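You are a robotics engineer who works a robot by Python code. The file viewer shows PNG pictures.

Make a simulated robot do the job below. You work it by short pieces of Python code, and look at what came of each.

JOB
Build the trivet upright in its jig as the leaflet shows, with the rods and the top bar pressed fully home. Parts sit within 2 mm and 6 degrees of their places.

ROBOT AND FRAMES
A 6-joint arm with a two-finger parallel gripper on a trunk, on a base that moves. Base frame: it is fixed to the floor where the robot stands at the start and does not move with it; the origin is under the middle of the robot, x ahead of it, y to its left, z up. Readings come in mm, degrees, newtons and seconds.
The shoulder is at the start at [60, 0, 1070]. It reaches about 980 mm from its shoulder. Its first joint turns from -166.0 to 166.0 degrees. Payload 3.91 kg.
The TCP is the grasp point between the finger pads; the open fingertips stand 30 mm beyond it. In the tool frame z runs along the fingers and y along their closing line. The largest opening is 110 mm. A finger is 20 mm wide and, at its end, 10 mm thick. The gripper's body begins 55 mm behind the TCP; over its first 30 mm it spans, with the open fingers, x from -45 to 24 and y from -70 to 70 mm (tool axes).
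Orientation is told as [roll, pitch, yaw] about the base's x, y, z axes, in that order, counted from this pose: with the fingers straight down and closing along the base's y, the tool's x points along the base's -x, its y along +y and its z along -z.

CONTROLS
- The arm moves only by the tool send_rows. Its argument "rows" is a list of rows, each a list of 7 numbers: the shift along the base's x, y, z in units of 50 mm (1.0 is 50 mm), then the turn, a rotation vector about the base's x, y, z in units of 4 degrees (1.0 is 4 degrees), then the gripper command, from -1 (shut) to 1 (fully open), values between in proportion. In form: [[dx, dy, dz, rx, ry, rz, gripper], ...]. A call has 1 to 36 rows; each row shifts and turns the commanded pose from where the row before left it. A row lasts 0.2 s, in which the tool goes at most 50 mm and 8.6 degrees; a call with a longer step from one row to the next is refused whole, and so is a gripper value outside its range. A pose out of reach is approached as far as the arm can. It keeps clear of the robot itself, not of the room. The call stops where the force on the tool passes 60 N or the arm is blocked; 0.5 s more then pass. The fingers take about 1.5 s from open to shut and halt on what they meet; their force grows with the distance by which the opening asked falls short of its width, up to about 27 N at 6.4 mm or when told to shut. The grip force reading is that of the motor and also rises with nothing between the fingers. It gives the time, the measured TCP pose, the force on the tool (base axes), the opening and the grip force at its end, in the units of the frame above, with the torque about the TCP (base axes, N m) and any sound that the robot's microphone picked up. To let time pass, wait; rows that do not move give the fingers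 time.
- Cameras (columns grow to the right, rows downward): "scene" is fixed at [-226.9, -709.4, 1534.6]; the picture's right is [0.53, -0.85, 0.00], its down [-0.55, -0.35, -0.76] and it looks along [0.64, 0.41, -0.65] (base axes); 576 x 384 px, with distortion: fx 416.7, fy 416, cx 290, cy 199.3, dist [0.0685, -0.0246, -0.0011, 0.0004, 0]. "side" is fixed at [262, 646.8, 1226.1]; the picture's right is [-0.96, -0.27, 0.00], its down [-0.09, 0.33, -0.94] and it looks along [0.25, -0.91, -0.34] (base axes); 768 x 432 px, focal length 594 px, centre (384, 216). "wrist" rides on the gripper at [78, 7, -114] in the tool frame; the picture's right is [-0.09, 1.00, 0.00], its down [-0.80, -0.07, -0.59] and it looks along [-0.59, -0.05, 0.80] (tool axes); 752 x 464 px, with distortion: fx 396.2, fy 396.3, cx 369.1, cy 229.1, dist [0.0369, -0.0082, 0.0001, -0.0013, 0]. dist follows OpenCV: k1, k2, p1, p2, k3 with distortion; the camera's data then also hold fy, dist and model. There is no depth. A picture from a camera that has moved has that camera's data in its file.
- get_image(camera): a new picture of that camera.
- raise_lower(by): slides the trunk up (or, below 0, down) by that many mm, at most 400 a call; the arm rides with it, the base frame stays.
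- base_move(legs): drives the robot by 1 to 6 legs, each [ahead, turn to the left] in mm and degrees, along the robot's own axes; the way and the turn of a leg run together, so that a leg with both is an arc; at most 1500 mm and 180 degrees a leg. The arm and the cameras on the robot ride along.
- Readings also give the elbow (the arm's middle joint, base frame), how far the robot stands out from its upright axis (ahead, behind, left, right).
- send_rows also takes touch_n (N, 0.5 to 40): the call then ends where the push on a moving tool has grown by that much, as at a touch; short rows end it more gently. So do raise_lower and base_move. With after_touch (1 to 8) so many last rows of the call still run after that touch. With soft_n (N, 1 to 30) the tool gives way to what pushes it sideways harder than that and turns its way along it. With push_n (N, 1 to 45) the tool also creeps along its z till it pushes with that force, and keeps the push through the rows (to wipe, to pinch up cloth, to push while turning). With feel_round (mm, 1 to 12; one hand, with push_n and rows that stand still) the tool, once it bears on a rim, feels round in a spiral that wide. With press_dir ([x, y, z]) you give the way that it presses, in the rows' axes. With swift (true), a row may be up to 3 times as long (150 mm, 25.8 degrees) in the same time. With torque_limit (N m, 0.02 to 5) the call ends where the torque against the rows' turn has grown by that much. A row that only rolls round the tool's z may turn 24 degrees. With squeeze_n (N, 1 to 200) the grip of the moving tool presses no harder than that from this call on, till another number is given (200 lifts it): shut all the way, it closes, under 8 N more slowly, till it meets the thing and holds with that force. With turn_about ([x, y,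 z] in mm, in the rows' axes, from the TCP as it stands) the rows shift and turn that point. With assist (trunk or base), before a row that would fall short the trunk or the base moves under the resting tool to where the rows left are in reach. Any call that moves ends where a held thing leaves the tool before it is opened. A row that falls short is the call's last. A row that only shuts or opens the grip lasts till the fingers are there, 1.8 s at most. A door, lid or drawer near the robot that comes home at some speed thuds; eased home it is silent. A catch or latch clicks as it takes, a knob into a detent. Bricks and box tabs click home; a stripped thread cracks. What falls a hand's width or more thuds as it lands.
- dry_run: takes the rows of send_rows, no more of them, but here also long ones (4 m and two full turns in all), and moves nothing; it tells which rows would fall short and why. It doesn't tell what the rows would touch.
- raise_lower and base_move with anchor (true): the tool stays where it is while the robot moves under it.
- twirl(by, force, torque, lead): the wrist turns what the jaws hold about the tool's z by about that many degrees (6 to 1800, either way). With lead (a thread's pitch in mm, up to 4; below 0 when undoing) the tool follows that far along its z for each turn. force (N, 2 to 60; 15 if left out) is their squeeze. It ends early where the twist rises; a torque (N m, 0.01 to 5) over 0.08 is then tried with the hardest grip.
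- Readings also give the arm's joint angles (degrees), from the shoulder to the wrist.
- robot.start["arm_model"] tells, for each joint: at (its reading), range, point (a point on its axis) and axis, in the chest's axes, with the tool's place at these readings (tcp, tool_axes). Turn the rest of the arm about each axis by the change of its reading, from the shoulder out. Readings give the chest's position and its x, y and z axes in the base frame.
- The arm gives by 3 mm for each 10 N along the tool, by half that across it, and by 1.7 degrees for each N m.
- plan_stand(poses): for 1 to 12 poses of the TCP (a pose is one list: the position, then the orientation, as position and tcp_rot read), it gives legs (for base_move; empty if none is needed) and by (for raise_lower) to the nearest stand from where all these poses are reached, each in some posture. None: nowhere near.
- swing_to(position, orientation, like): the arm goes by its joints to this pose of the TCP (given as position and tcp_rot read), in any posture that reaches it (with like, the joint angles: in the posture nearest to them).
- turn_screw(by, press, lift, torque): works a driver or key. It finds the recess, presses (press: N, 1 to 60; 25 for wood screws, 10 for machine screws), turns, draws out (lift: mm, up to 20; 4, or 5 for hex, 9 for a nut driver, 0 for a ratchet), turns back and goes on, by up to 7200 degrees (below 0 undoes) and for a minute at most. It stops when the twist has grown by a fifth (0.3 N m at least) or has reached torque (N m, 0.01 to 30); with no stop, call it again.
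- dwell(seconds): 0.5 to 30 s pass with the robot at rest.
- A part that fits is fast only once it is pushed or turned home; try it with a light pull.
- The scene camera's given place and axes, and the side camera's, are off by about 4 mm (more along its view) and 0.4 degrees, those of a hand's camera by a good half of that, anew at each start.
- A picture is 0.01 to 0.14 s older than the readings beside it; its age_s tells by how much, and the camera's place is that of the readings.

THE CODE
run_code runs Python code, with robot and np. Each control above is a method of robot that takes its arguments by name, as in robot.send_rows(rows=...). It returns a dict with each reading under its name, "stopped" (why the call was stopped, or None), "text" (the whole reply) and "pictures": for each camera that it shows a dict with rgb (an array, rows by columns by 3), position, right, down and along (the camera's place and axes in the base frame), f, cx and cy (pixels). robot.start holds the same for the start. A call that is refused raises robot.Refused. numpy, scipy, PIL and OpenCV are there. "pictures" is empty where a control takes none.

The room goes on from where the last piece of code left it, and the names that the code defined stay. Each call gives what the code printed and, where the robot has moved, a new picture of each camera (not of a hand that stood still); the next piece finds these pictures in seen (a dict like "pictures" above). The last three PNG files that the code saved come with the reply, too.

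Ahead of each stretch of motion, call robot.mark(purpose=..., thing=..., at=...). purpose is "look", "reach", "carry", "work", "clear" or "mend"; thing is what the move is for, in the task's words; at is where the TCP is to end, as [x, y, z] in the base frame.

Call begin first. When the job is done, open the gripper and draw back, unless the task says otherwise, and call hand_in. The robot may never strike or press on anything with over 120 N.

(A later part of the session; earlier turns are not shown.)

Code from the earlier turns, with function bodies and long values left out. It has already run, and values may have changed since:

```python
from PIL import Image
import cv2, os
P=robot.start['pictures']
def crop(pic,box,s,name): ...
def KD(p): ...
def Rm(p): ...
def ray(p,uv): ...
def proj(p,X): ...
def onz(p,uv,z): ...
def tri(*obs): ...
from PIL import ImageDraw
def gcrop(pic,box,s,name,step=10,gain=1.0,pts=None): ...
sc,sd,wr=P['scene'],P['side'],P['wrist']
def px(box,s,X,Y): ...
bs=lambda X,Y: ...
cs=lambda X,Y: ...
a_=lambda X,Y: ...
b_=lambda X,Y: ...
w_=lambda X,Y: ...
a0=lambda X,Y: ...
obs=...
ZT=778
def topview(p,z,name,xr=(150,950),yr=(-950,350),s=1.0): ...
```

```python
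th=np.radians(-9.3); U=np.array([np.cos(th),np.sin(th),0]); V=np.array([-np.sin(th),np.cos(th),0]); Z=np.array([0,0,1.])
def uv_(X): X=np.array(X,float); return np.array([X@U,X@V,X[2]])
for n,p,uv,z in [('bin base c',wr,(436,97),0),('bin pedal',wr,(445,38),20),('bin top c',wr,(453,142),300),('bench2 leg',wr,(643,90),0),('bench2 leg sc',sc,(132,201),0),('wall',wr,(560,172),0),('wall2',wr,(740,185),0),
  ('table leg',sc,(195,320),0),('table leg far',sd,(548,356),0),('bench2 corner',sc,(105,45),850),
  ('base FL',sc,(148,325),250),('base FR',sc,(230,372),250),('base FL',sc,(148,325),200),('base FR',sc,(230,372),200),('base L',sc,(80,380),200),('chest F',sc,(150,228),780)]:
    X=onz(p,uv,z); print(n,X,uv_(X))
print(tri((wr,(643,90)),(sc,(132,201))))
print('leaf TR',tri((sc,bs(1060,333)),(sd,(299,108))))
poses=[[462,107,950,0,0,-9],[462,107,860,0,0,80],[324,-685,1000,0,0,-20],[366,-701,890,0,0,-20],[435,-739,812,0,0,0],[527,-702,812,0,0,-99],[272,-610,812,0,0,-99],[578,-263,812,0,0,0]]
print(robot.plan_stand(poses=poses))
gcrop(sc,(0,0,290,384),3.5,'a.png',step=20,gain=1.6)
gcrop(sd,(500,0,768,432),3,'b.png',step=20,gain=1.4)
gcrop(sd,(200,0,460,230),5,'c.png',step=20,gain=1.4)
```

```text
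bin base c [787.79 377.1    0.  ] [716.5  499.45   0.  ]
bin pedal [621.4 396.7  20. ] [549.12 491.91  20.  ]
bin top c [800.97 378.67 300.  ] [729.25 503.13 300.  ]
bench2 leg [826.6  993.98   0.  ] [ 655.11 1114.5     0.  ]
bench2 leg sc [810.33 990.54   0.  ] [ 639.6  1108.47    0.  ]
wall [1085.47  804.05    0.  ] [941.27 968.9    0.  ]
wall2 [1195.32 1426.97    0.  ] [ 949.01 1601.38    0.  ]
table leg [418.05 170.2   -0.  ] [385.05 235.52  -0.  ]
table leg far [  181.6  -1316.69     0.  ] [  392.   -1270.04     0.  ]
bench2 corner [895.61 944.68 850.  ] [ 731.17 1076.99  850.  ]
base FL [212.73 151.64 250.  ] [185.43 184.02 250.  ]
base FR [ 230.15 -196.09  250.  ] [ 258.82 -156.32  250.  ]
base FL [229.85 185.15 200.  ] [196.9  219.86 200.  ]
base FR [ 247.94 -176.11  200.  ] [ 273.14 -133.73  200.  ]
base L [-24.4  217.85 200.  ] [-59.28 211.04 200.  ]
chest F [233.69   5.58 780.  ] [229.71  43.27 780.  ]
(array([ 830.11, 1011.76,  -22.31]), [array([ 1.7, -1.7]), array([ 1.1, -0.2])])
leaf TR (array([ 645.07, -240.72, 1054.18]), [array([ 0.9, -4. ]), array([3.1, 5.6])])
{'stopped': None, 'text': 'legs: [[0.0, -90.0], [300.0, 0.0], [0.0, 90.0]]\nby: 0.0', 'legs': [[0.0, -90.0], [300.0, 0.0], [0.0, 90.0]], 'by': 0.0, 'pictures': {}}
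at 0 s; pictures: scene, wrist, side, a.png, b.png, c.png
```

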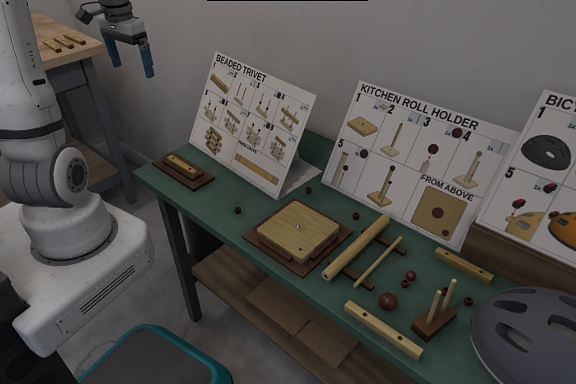

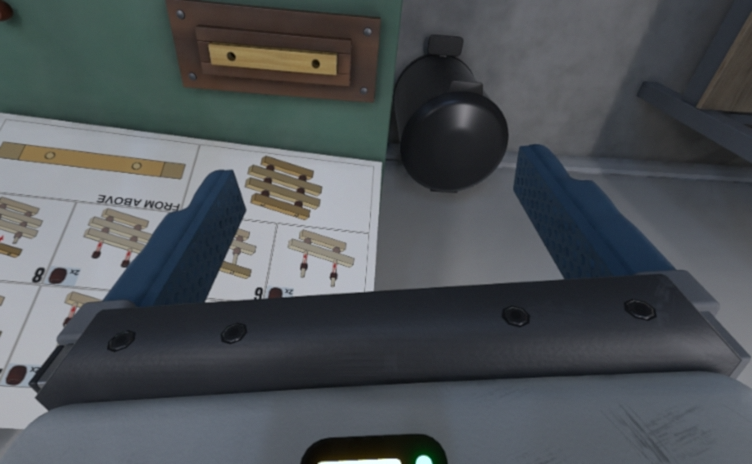

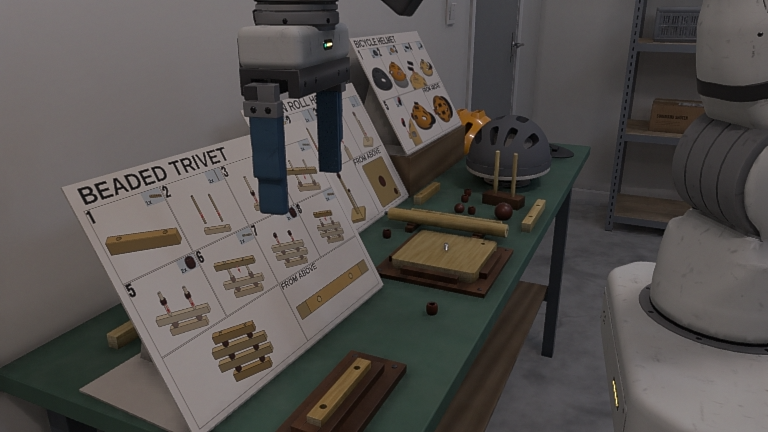

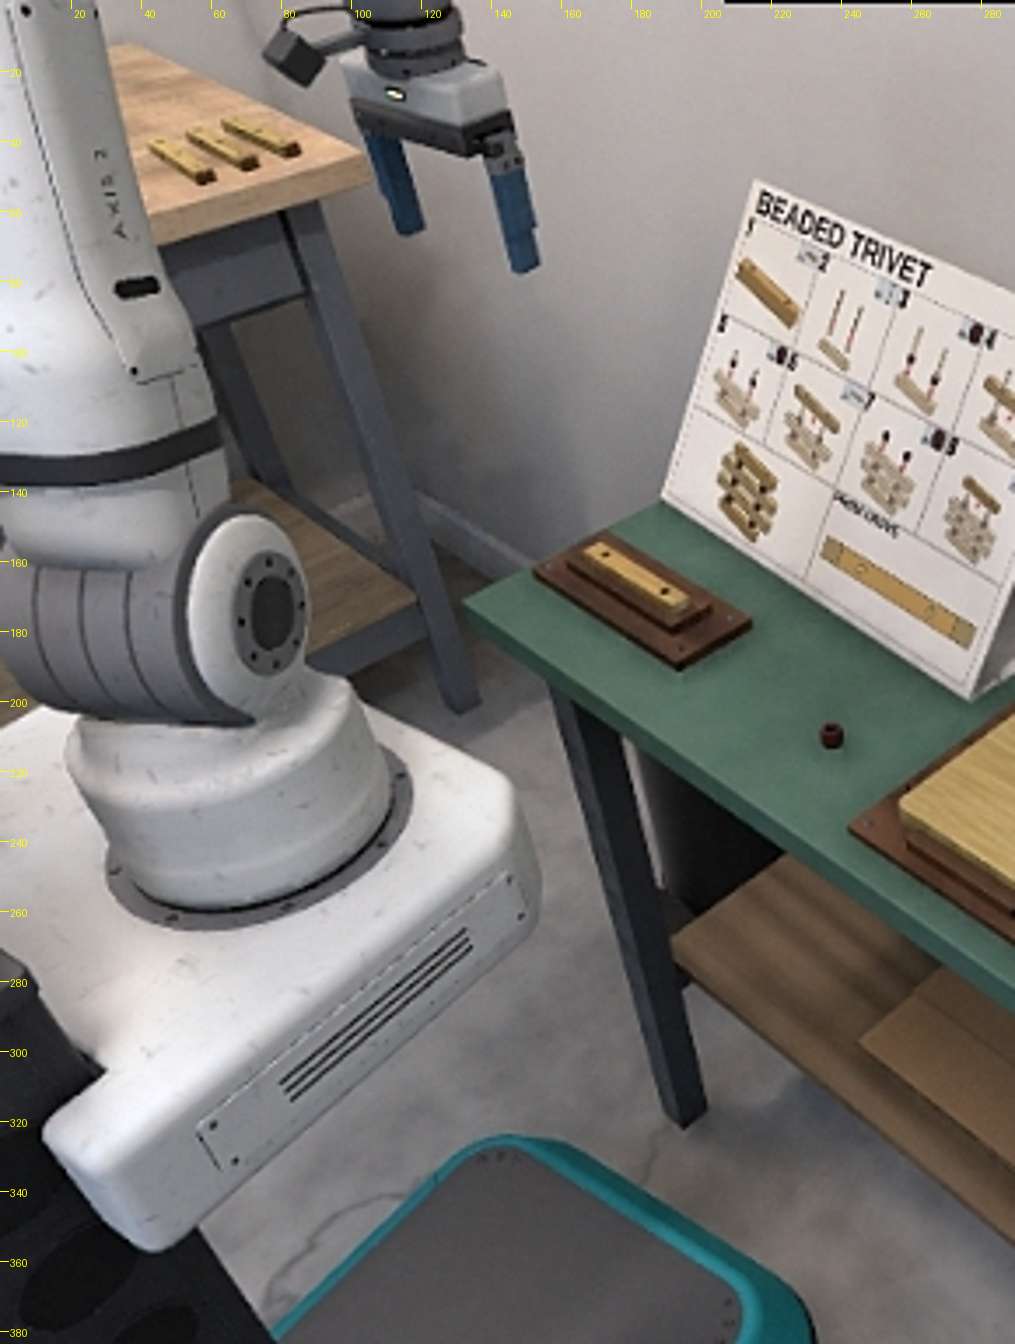

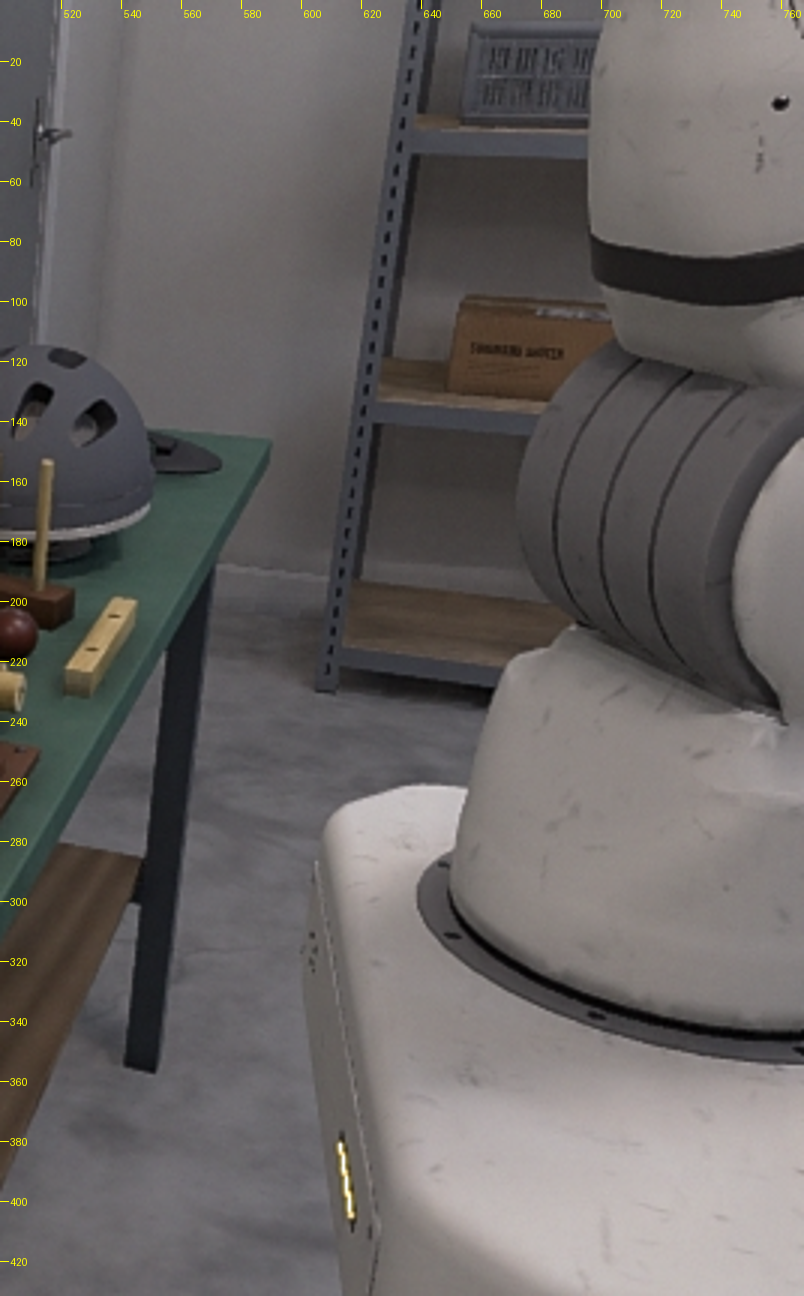

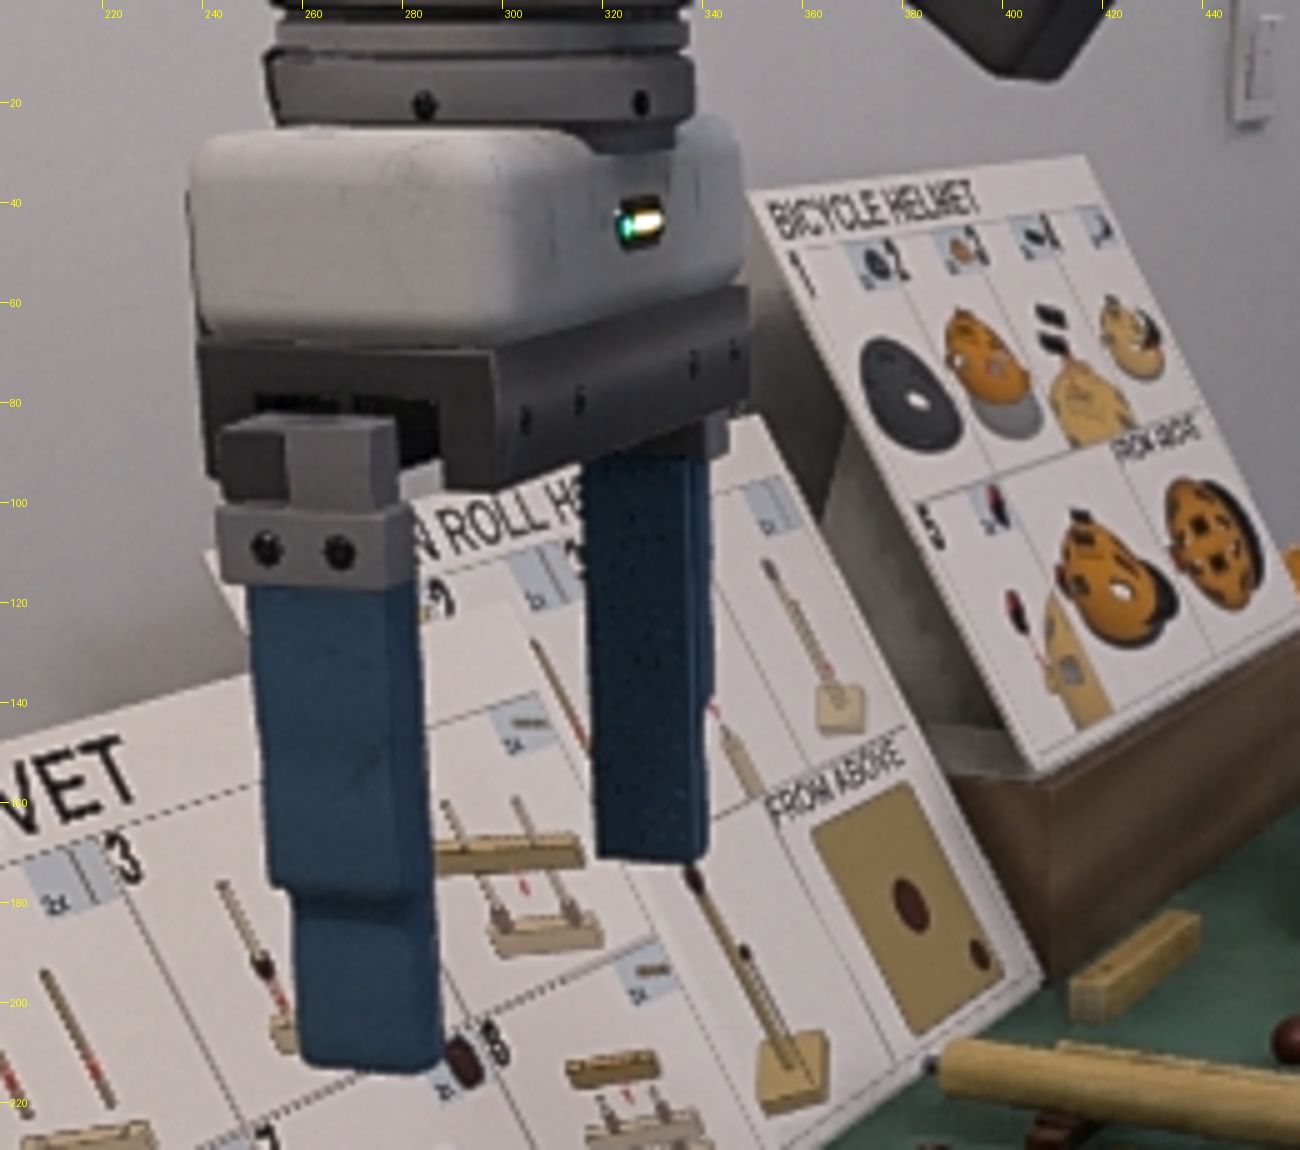

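```python
gcrop(sc,(60,230,380,384),4.5,'a.png',step=10,gain=2.2)
gcrop(sd,(420,140,620,432),4.5,'b.png',step=10,gain=2.2)
gcrop(sc,(400,240,576,384),7,'c.png',step=10,gain=2.0)
```

```text
at 0 s; pictures: a.png, b.png, c.png
```

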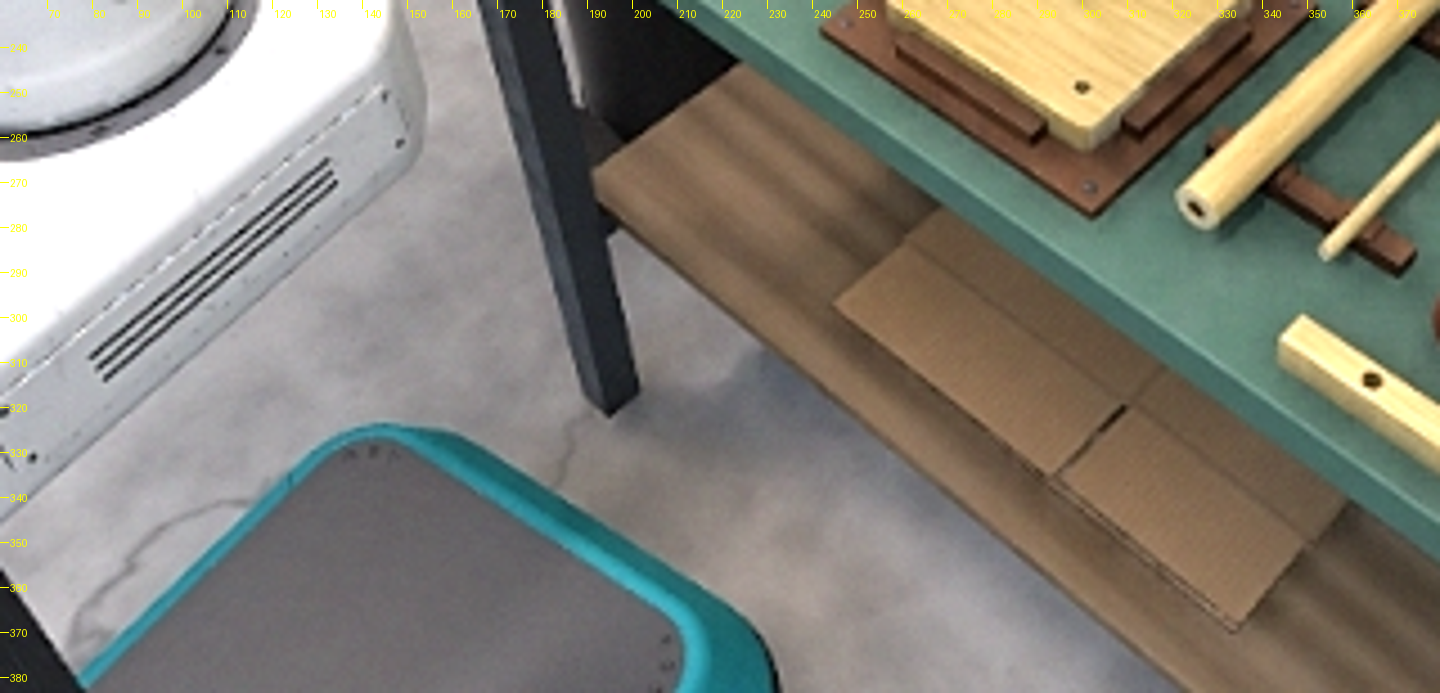

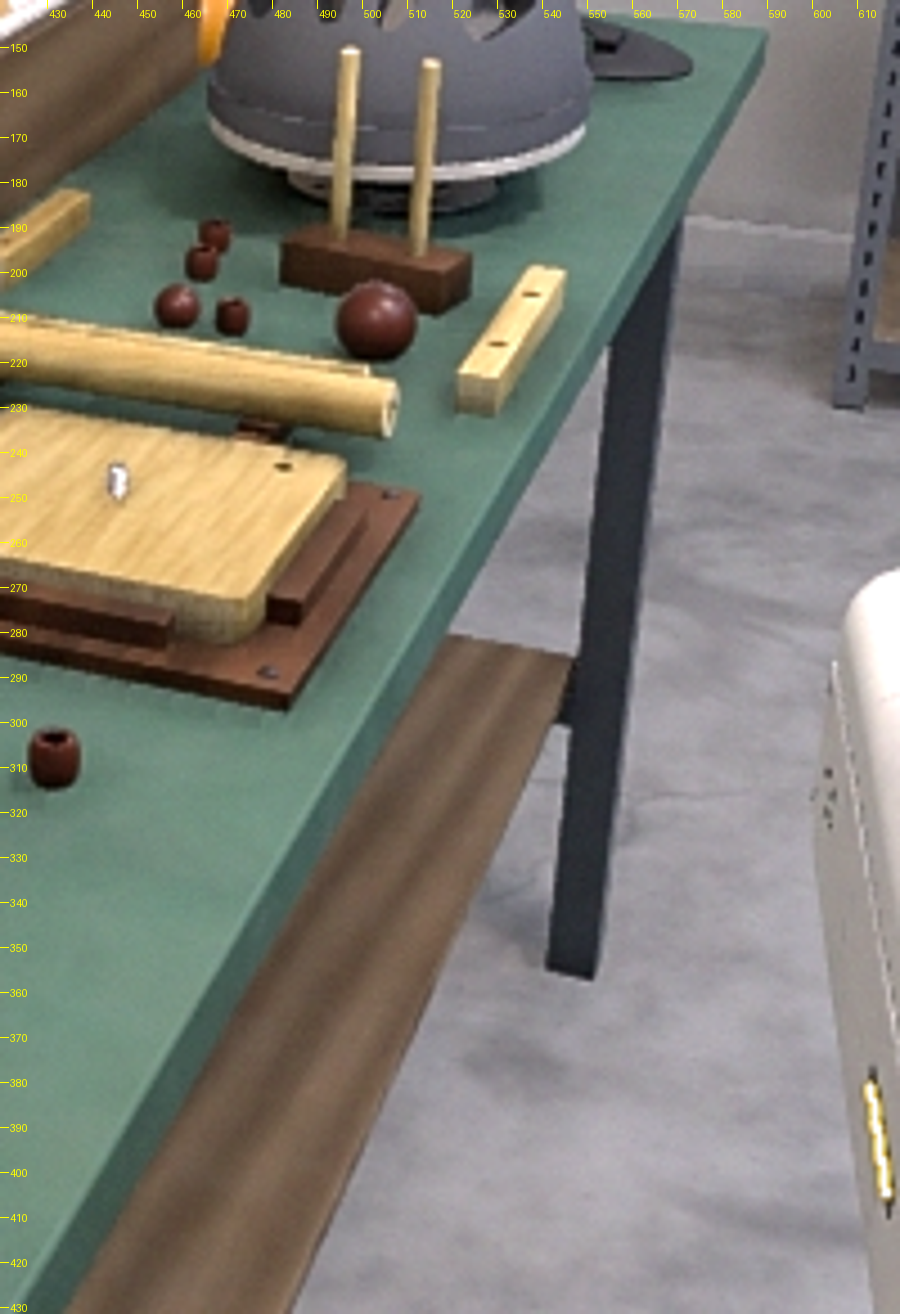

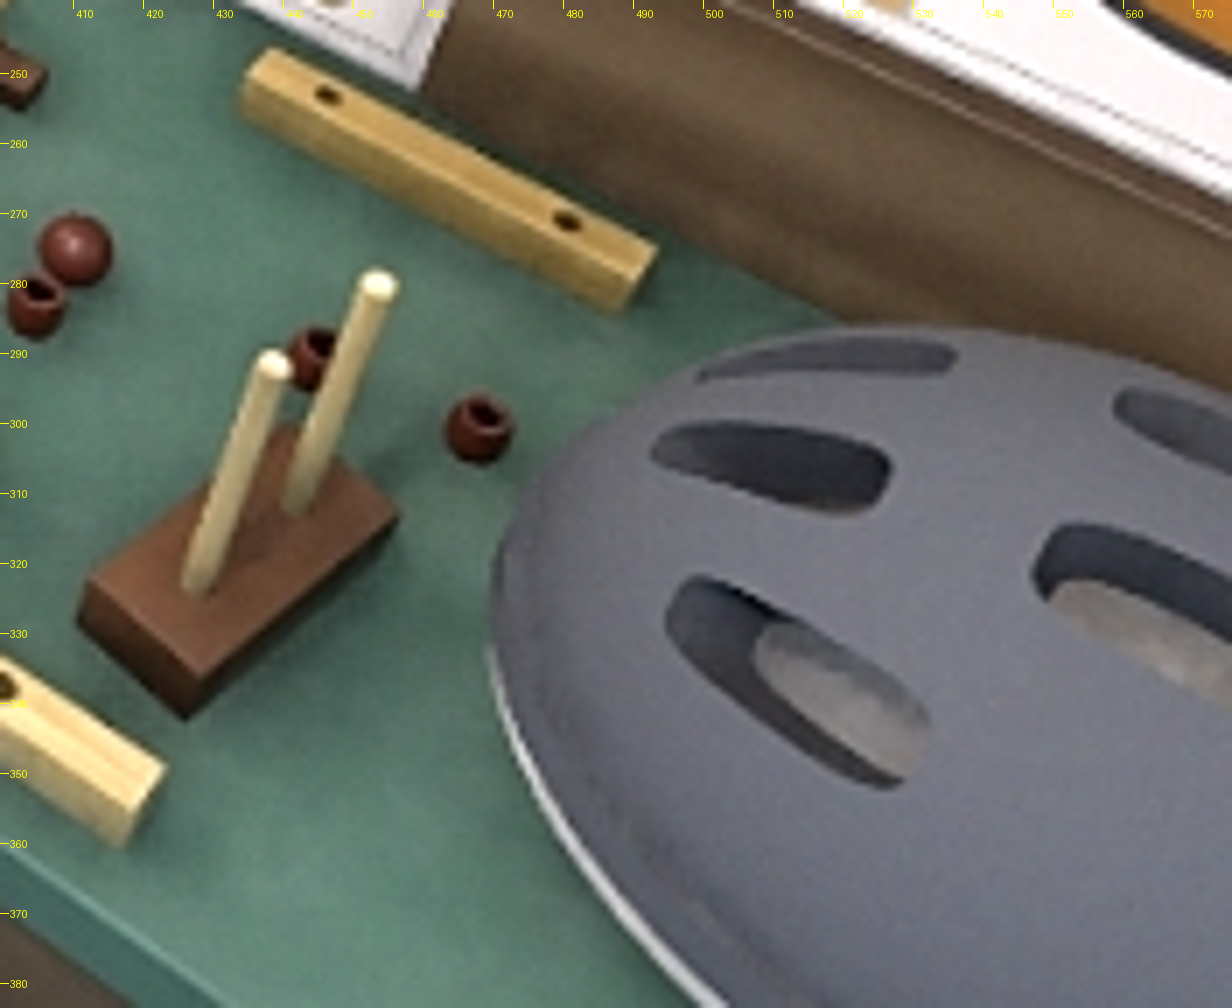

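```python
A_=lambda X,Y:px((60,230),4.5,X,Y); B_=lambda X,Y:px((420,140),4.5,X,Y); C_=lambda X,Y:px((400,240),7,X,Y)
for z in (150,200,250,300):
    print(z,uv_(onz(sc,A_(596,178),z)),uv_(onz(sc,A_(612,220),z-20)),uv_(onz(sc,A_(1178,690),z-20)),uv_(onz(sd,B_(575,657),z)),uv_(onz(sd,B_(287,1310),z)))
print('leg',uv_(onz(sc,A_(610,417),0)),uv_(onz(sc,A_(582,395),0)),uv_(onz(sc,A_(640,392),0)),uv_(onz(sd,B_(596,980),0)))
for z in (100,150,200,250,300):
    print('base',z,onz(sc,A_(200,583),z),onz(sc,A_(540,525),z),onz(sc,A_(600,520),z),onz(sc,A_(775,690),z))
for z in (300,350,400,450): print('box',uv_(onz(sc,A_(835,303),z)),uv_(onz(sc,A_(1235,632),z)))
print('top bar',[onz(sc,C_(*q),798) for q in [(327,95),(567,220),(246,76),(272,47),(657,248),(630,286)]])
print('long bar',[onz(sc,cs(*q),798) for q in [(449,867),(659,1008),(326,812),(358,779),(802,1078),(773,1118)]])
print('block',[uv_(onz(sc,C_(*q),778)) for q in [(425,100),(845,320)]])
print('helmet',[onz(sc,C_(*q),815) for q in [(490,650),(560,850),(700,1005)]],[onz(sd,B_(*q),815) for q in [(210,120),(400,180),(585,130)]])
```

```text
150 [485.2 348.2 150. ] [471.73 312.02 130.  ] [ 473.15 -362.58  130.  ] [  457.68 -1541.25   150.  ] [ 454.61 -600.75  150.  ]
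200 [463.73 309.02 200.  ] [451.05 274.68 180.  ] [ 452.42 -375.9   180.  ] [  443.57 -1438.01   200.  ] [ 440.65 -541.21  200.  ]
250 [442.26 269.84 250.  ] [430.37 237.35 230.  ] [ 431.68 -389.22  230.  ] [  429.47 -1334.77   250.  ] [ 426.68 -481.67  250.  ]
300 [420.79 230.66 300.  ] [409.69 200.02 280.  ] [ 410.95 -402.54  280.  ] [  415.36 -1231.53   300.  ] [ 412.71 -422.13  300.  ]
leg [378.66 227.08   0.  ] [376.29 265.62   0.  ] [414.07 227.22  -0.  ] [  377.39 -1267.65     0.  ]
base 100 [ 83.81 280.84 100.  ] [262.28  85.49 100.  ] [291.57  46.52 100.  ] [ 256.51 -165.45  100.  ]
base 150 [ 72.98 246.33 150.  ] [245.23  57.79 150.  ] [273.5   20.18 150.  ] [ 239.66 -184.4   150.  ]
base 200 [ 62.15 211.82 200.  ] [228.18  30.08 200.  ] [255.43  -6.17 200.  ] [ 222.81 -203.36  200.  ]
base 250 [ 51.33 177.3  250.  ] [211.13   2.38 250.  ] [237.36 -32.52 250.  ] [ 205.96 -222.32  250.  ]
base 300 [ 40.5  142.79 300.  ] [194.08 -25.33 300.  ] [219.29 -58.86 300.  ] [ 189.11 -241.28  300.  ]
box [465.38 -13.22 300.  ] [ 459.64 -412.33  300.  ]
box [442.1  -42.53 350.  ] [ 436.6  -425.47  350.  ]
box [418.83 -71.83 400.  ] [ 413.56 -438.6   400.  ]
box [ 395.56 -101.13  450.  ] [ 390.52 -451.74  450.  ]
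top bar [array([ 534.18, -662.41,  798.  ]), array([ 521.43, -741.6 ,  798.  ]), array([ 528.24, -637.21,  798.  ]), array([ 546.12, -640.45,  798.  ]), array([ 524.82, -767.77,  798.  ]), array([ 504.55, -764.14,  798.  ])]
long bar [array([ 277.97, -570.96,  798.  ]), array([ 265.88, -649.98,  798.  ]), array([ 275.4, -525.7,  798. ]), array([ 293.85, -529.04,  798.  ]), array([ 266.98, -696.43,  798.  ]), array([ 248.94, -693.21,  798.  ])]
block [array([ 674.35, -588.43,  778.  ]), array([ 672.61, -725.43,  778.  ])]
helmet [array([ 337.37, -759.09,  815.  ]), array([ 288.15, -788.36,  815.  ]), array([ 265.16, -826.2 ,  815.  ])] [array([ 457.88, -872.46,  815.  ]), array([ 340.98, -776.19,  815.  ]), array([ 245.71, -908.39,  815.  ])]
at 0 s; pictures: none, as the robot has not moved
```

```python
from scipy.spatial.transform import Rotation as Rot, Slerp
R0=np.diag([-1.,1,-1])
def Rt(rpy): return Rot.from_euler('xyz',rpy,degrees=True).as_matrix()@R0
S={'r':robot.start,'cp':np.array(robot.start['position'],float),'cr':np.array([0,0,0.]),'g':110.}
LOG={}
def show(r):
    print('t',r['t'],'pos',r['position'],'rot',r['tcp_rot'],'F',r['contact_force'],'T',r['torque'],'grip',r['grip_width'],r['grip_force'],'stop',r['stopped'],'q',r['joint angles'],'chest',r['chest position'])
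def plan(wps,rpy=None,g=None,vmax=45,acc=14,blend=40,rot_win=(0,1),g_win=(0,1),wmax=7.5,p0=None,r0=None):
    p0=S['cp'] if p0 is None else np.array(p0,float); r0=S['cr'] if r0 is None else r0
    pts=[p0]+[np.array(w,float) for w in wps]
    dense=[pts[0]]
    for i in range(1,len(pts)-1):
        a,b,c=pts[i-1:i+2]; la,lc=np.linalg.norm(b-a),np.linalg.norm(c-b)
        bl=blend[i-1] if hasattr(blend,'__len__') else blend
        ra=min(bl,la*(.5 if i>1 else 1)); rc=min(bl,lc*(.5 if i<len(pts)-2 else 1))
        A=b+(a-b)/la*ra; C=b+(c-b)/lc*rc
        for t in np.linspace(0,1,15): dense.append((1-t)**2*A+2*t*(1-t)*b+t*t*C)
    dense.append(pts[-1]); dense=np.array(dense)
    s=np.r_[0,np.cumsum(np.linalg.norm(np.diff(dense,axis=0),axis=1)+1e-9)]; L=s[-1]
    rpy=r0 if rpy is None else np.array(rpy,float); g1=S['g'] if g is None else g
    def win(f,w): return np.clip((f-w[0])/(w[1]-w[0]),0,1)
    for n in range(1,200):
        k=np.arange(n); v=np.minimum(vmax,np.minimum((k+.6)*acc,(n-k-.4)*acc))
        if v.sum()<L: continue
        f=np.r_[0,np.cumsum(v)]/v.sum()
        Rs=Rot.from_euler('xyz',r0+np.outer(win(f,rot_win),rpy-r0),degrees=True)
        dr=np.degrees((Rs[1:]*Rs[:-1].inv()).as_rotvec())
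        if np.linalg.norm(dr,axis=1).max()<=wmax: break
    Pp=np.stack([np.interp(f*L,s,dense[:,j]) for j in range(3)],1)
    G=np.where(f[1:]>g_win[0],g1,S['g'])
    rows=np.c_[np.diff(Pp,axis=0)/50,dr/4,np.clip(G/55-1,-1,1)]
    return rows.tolist(),pts[-1],rpy,g1
def go(wps,rpy=None,g=None,kw={},**k):
    rows,p,r,g1=plan(wps,rpy,g,**k)
    for i in range(0,len(rows),36):
        res=robot.send_rows(rows=rows[i:i+36],**kw)
        if res['stopped']: break
    S.update(r=res,cp=p,cr=r,g=g1)
    if res['stopped']: S['cp']=np.array(res['position'],float); print(res['text'])
    show(res); print('  err',np.array(res['position'])-p,'rows',len(rows)); return res
def snap(name,cams=('wrist','side','scene'),n=3):
    d={'pos':np.array(S['r']['position'],float),'rot':np.array(S['r']['tcp_rot'],float),'q':S['r']['joint angles'],'gw':S['r']['grip_width']}
    for c in cams:
        ps=[robot.get_image(camera=c)['pictures'][c] for _ in range(n)]
        p=dict(ps[-1]); p['rgbf']=np.mean([q['rgb'] for q in ps],0).astype(np.float32); p['rgb']=np.round(p['rgbf']).astype(np.uint8); d[c]=p
    LOG[name]=d; return d
d=snap('start')
r=robot.get_image(camera='wrist'); print(r['text'])
rows,*_=plan([[345,-600,1040],[324,-685.3,968]],[0,0,-20],36,blend=80)
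print(robot.dry_run(rows=rows)['text'])
robot.mark(purpose='reach',thing='first rod',at=[324,-685,968])
go([[345,-600,1040],[324,-685.3,968]],[0,0,-20],36,blend=80)
d=snap('rodN_pre')
```

```text
taken
every row is in reach
t 5.2 pos [324.2, -684.4, 968.9] rot [0.1, -0.1, -19.8] F [-0.1, -0.3, -0.1] T [0.01, 0.01, -0.02] grip 36.7 0.0 stop None q [69.0, 60.4, 0.0, 44.9, 0.1, 74.7, -49.2] chest [-0.0, 0.5, 1070.4]
  err [0.2 0.9 0.9] rows 24
at 5 s; pictures: scene, wrist, side
```

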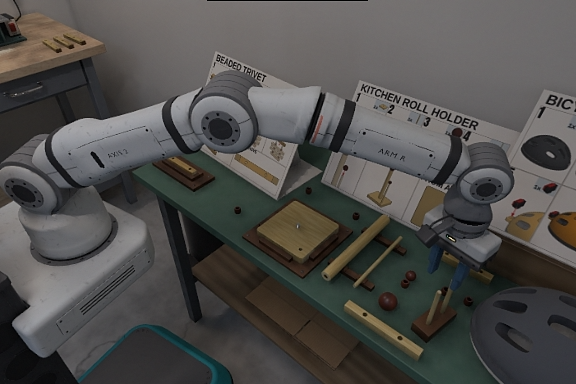

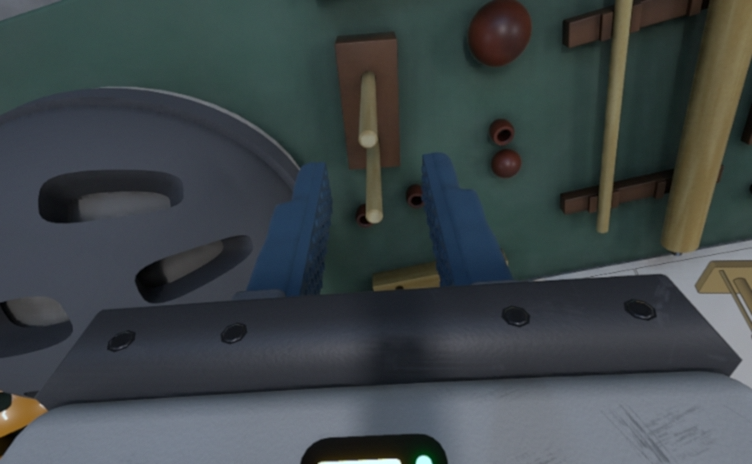

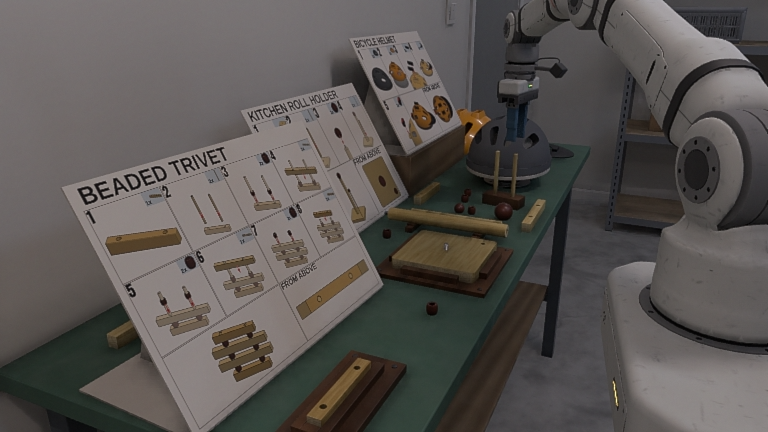

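```python
d=LOG['rodN_pre']; w=d['wrist']
def t2b(d,X): return d['pos']+np.atleast_2d(X)@Rt(d['rot']).T
def b2t(d,X): return ((np.atleast_2d(X)-d['pos'])@Rt(d['rot'])).squeeze()
pts=np.r_[t2b(d,[[10,18.3,30],[10,-18.3,30],[-10,18.3,30],[-10,-18.3,30]]),[[324.37,-685.23,903],[366,-700.65,903],[323.7,-685.8,803],[408,-610.8,794],[435,-691,794],[434.8,-739.4,794],[336.8,-598.1,795],[436,-613.8,787.6]]]
gcrop(w,(270,0,540,240),5,'a.png',gain=1.6,pts=proj(w,pts))
src=np.float32([[61.5,187],[302,118],[383.5,285],[197,440]]); H=cv2.getPerspectiveTransform(src,np.float32([[0,0],[1400,0],[1400,990],[0,990]]))
Image.fromarray(np.clip(cv2.warpPerspective(d['side']['rgbf'],H,(1400,990),flags=cv2.INTER_CUBIC)*1.6,0,255).astype(np.uint8)).save('b.png')
gcrop(d['scene'],(280,70,540,300),5,'c.png',gain=1.6,pts=proj(d['scene'],t2b(d,[[0,0,-205],[0,0,30]])))
for k in LOG:
    e=LOG[k]; print(b2t(e,e['wrist']['position']), (Rt(e['rot']).T@Rm(e['wrist'])).round(4).tolist())
```

```text
[  77.49    7.44 -114.  ] [[-0.0903, -0.8015, -0.5911], [0.9959, -0.0732, -0.0528], [-0.0009, -0.5935, 0.8049]]
[  77.88    7.48 -114.12] [[-0.0883, -0.8009, -0.5922], [0.9961, -0.0698, -0.0542], [0.0021, -0.5947, 0.804]]
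at 5 s; pictures: a.png, b.png, c.png
```

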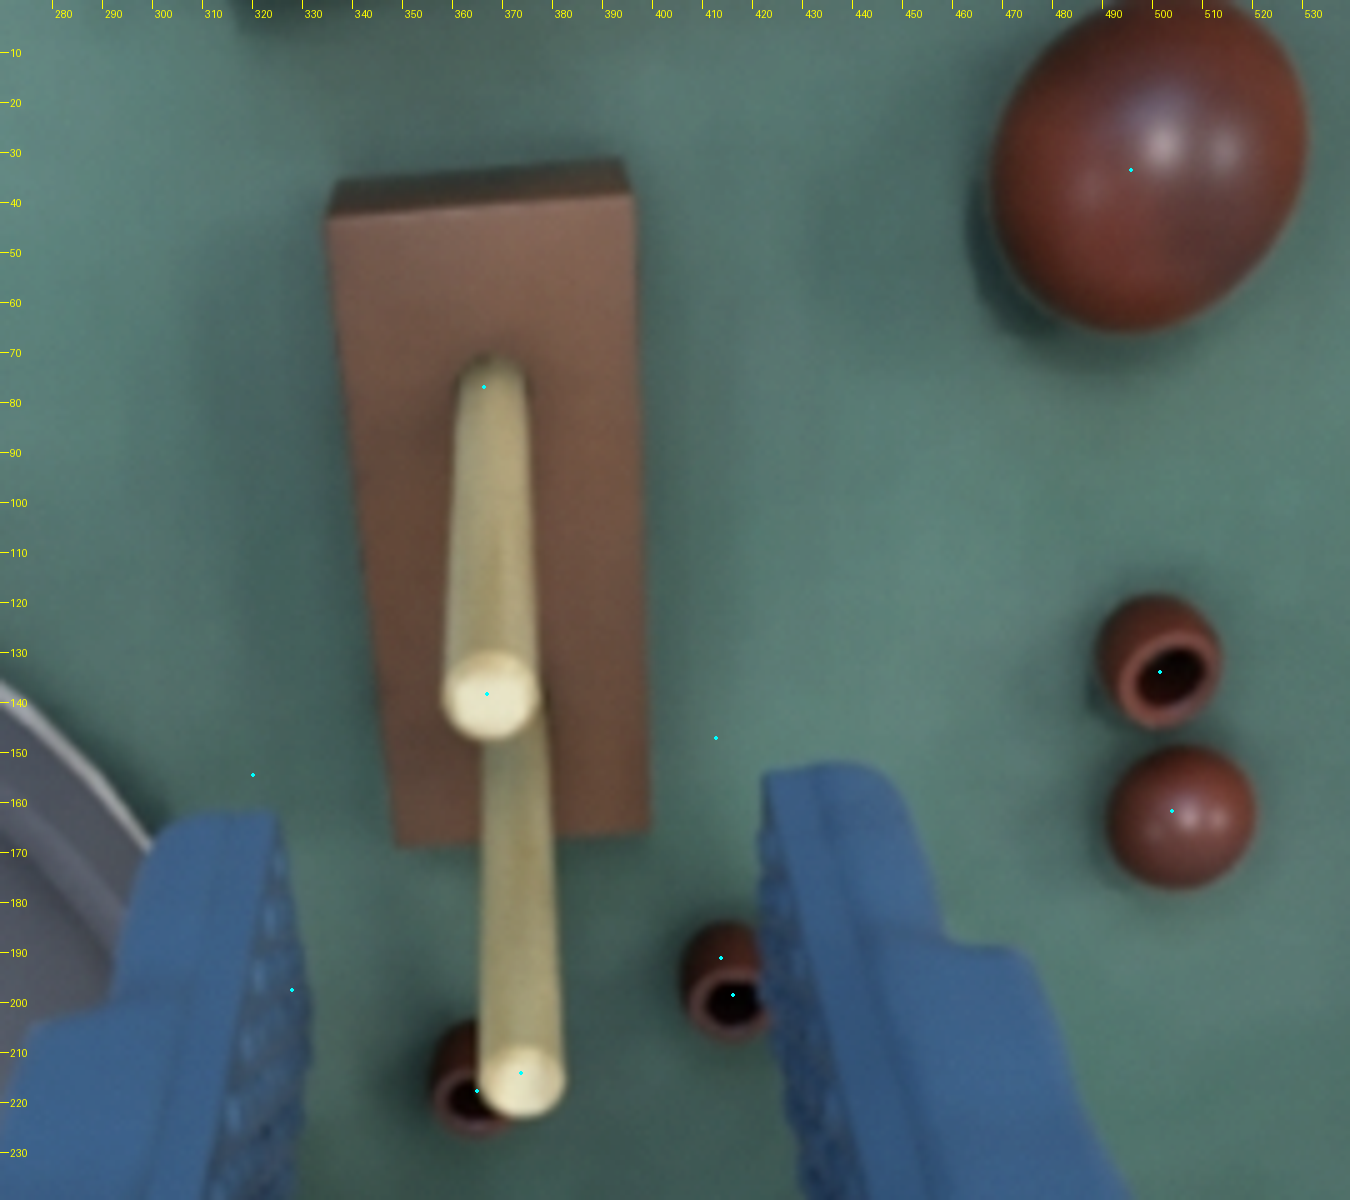

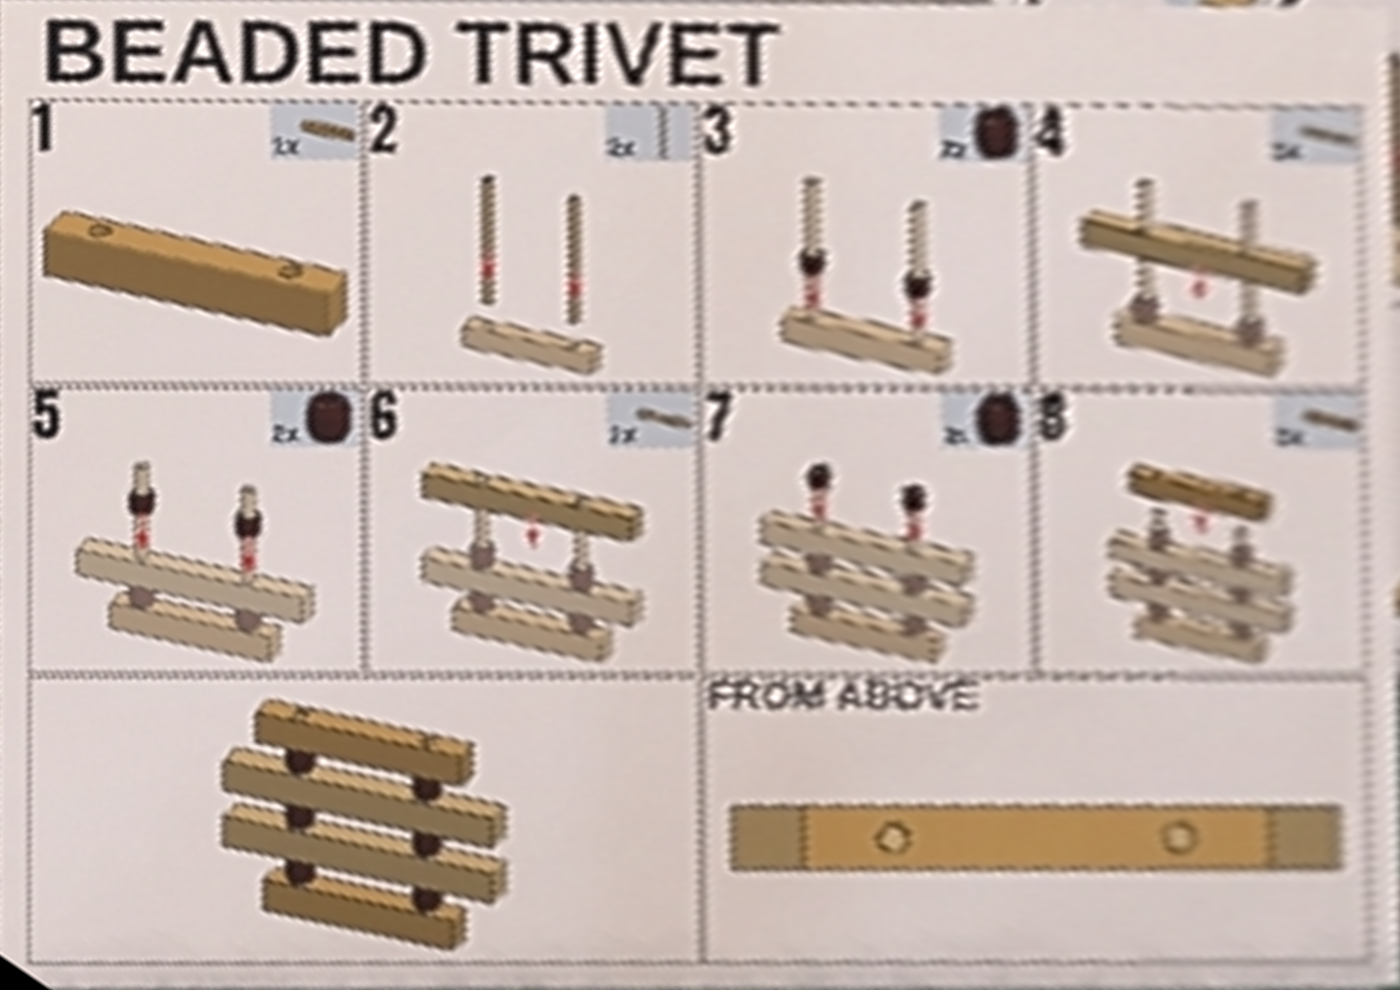

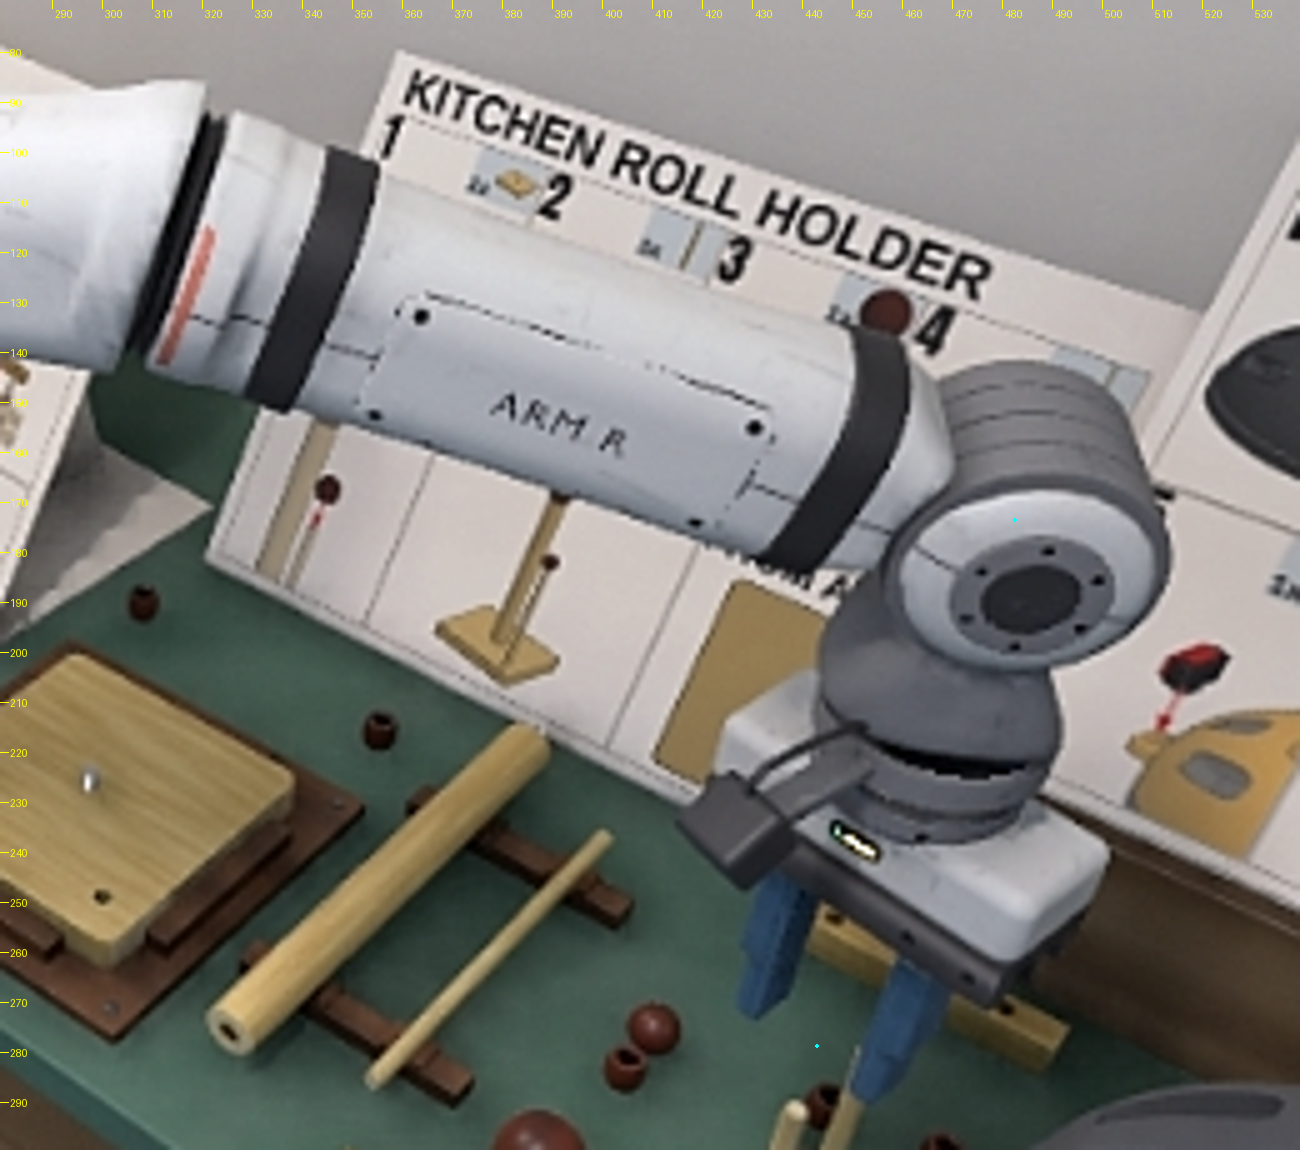

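```python
e=LOG['start']; RCT=Rt([0,0,0]).T@Rm(e['wrist']); PCT=(e['wrist']['position']-np.array([450.9,199.8,1105.8]))@Rt([0,0,0])
print(PCT)
def tcp_from_cam(w):
    R=Rm(w)@RCT.T; p=w['position']-R@PCT
    return p,Rot.from_matrix(R@R0.T).as_euler('xyz',degrees=True)
print(tcp_from_cam(LOG['rodN_pre']['wrist']),tcp_from_cam(seen['wrist']),tcp_from_cam(P['wrist']))
print(S['r']['pictures'].keys(), S['r']['text'])
im=np.concatenate([e['wrist']['rgb'][130:260,170:290],e['wrist']['rgb'][130:260,490:610]],1)
gcrop(im,(0,0,240,130),6,'a.png',gain=1.6)
gcrop(e['side'],(240,130,350,225),11,'b.png',gain=1.8,pts=proj(e['side'],t2b(e,[[10,55,30],[10,-55,30],[-10,55,30],[-10,-55,30],[10,65,30],[-10,65,30]])))
gcrop(w,(270,120,490,310),6,'c.png',gain=2.2)
```

```text
[  77.3    7.2 -114.3]
(array([ 323.77, -684.3 ,  968.84]), array([ -0.08,  -0.17, -19.79])) (array([ 323.77, -684.3 ,  968.84]), array([ -0.08,  -0.17, -19.79])) (array([ 450.9,  199.8, 1105.8]), array([0., 0., 0.]))
dict_keys([]) t: 5.2
position: [324.2, -684.4, 968.9]
tcp_rot: [0.1, -0.1, -19.8]
contact_force: [-0.1, -0.3, -0.1]
torque: [0.01, 0.01, -0.02]
grip_width: 36.7
grip_force: 0.0
joint angles: [69.0, 60.4, 0.0, 44.9, 0.1, 74.7, -49.2]
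elbow: [190.5, -342.6, 1238.3]
joints allow a turn about the tool's z of: [220.0, -120.0]
trunk travel left (down, up): [-495.0, 115.0]
robot x, y, heading: [-1.4, -0.3, -0.1]
stands out: [373.0, 260.0, 263.0, 745.0]
chest position: [-0.0, 0.5, 1070.4]
chest axes: [[1.0, 0.0001, 0.0001], [-0.0001, 1.0, 0.0], [-0.0001, 0.0, 1.0]]
at 5 s; pictures: a.png, b.png, c.png
```

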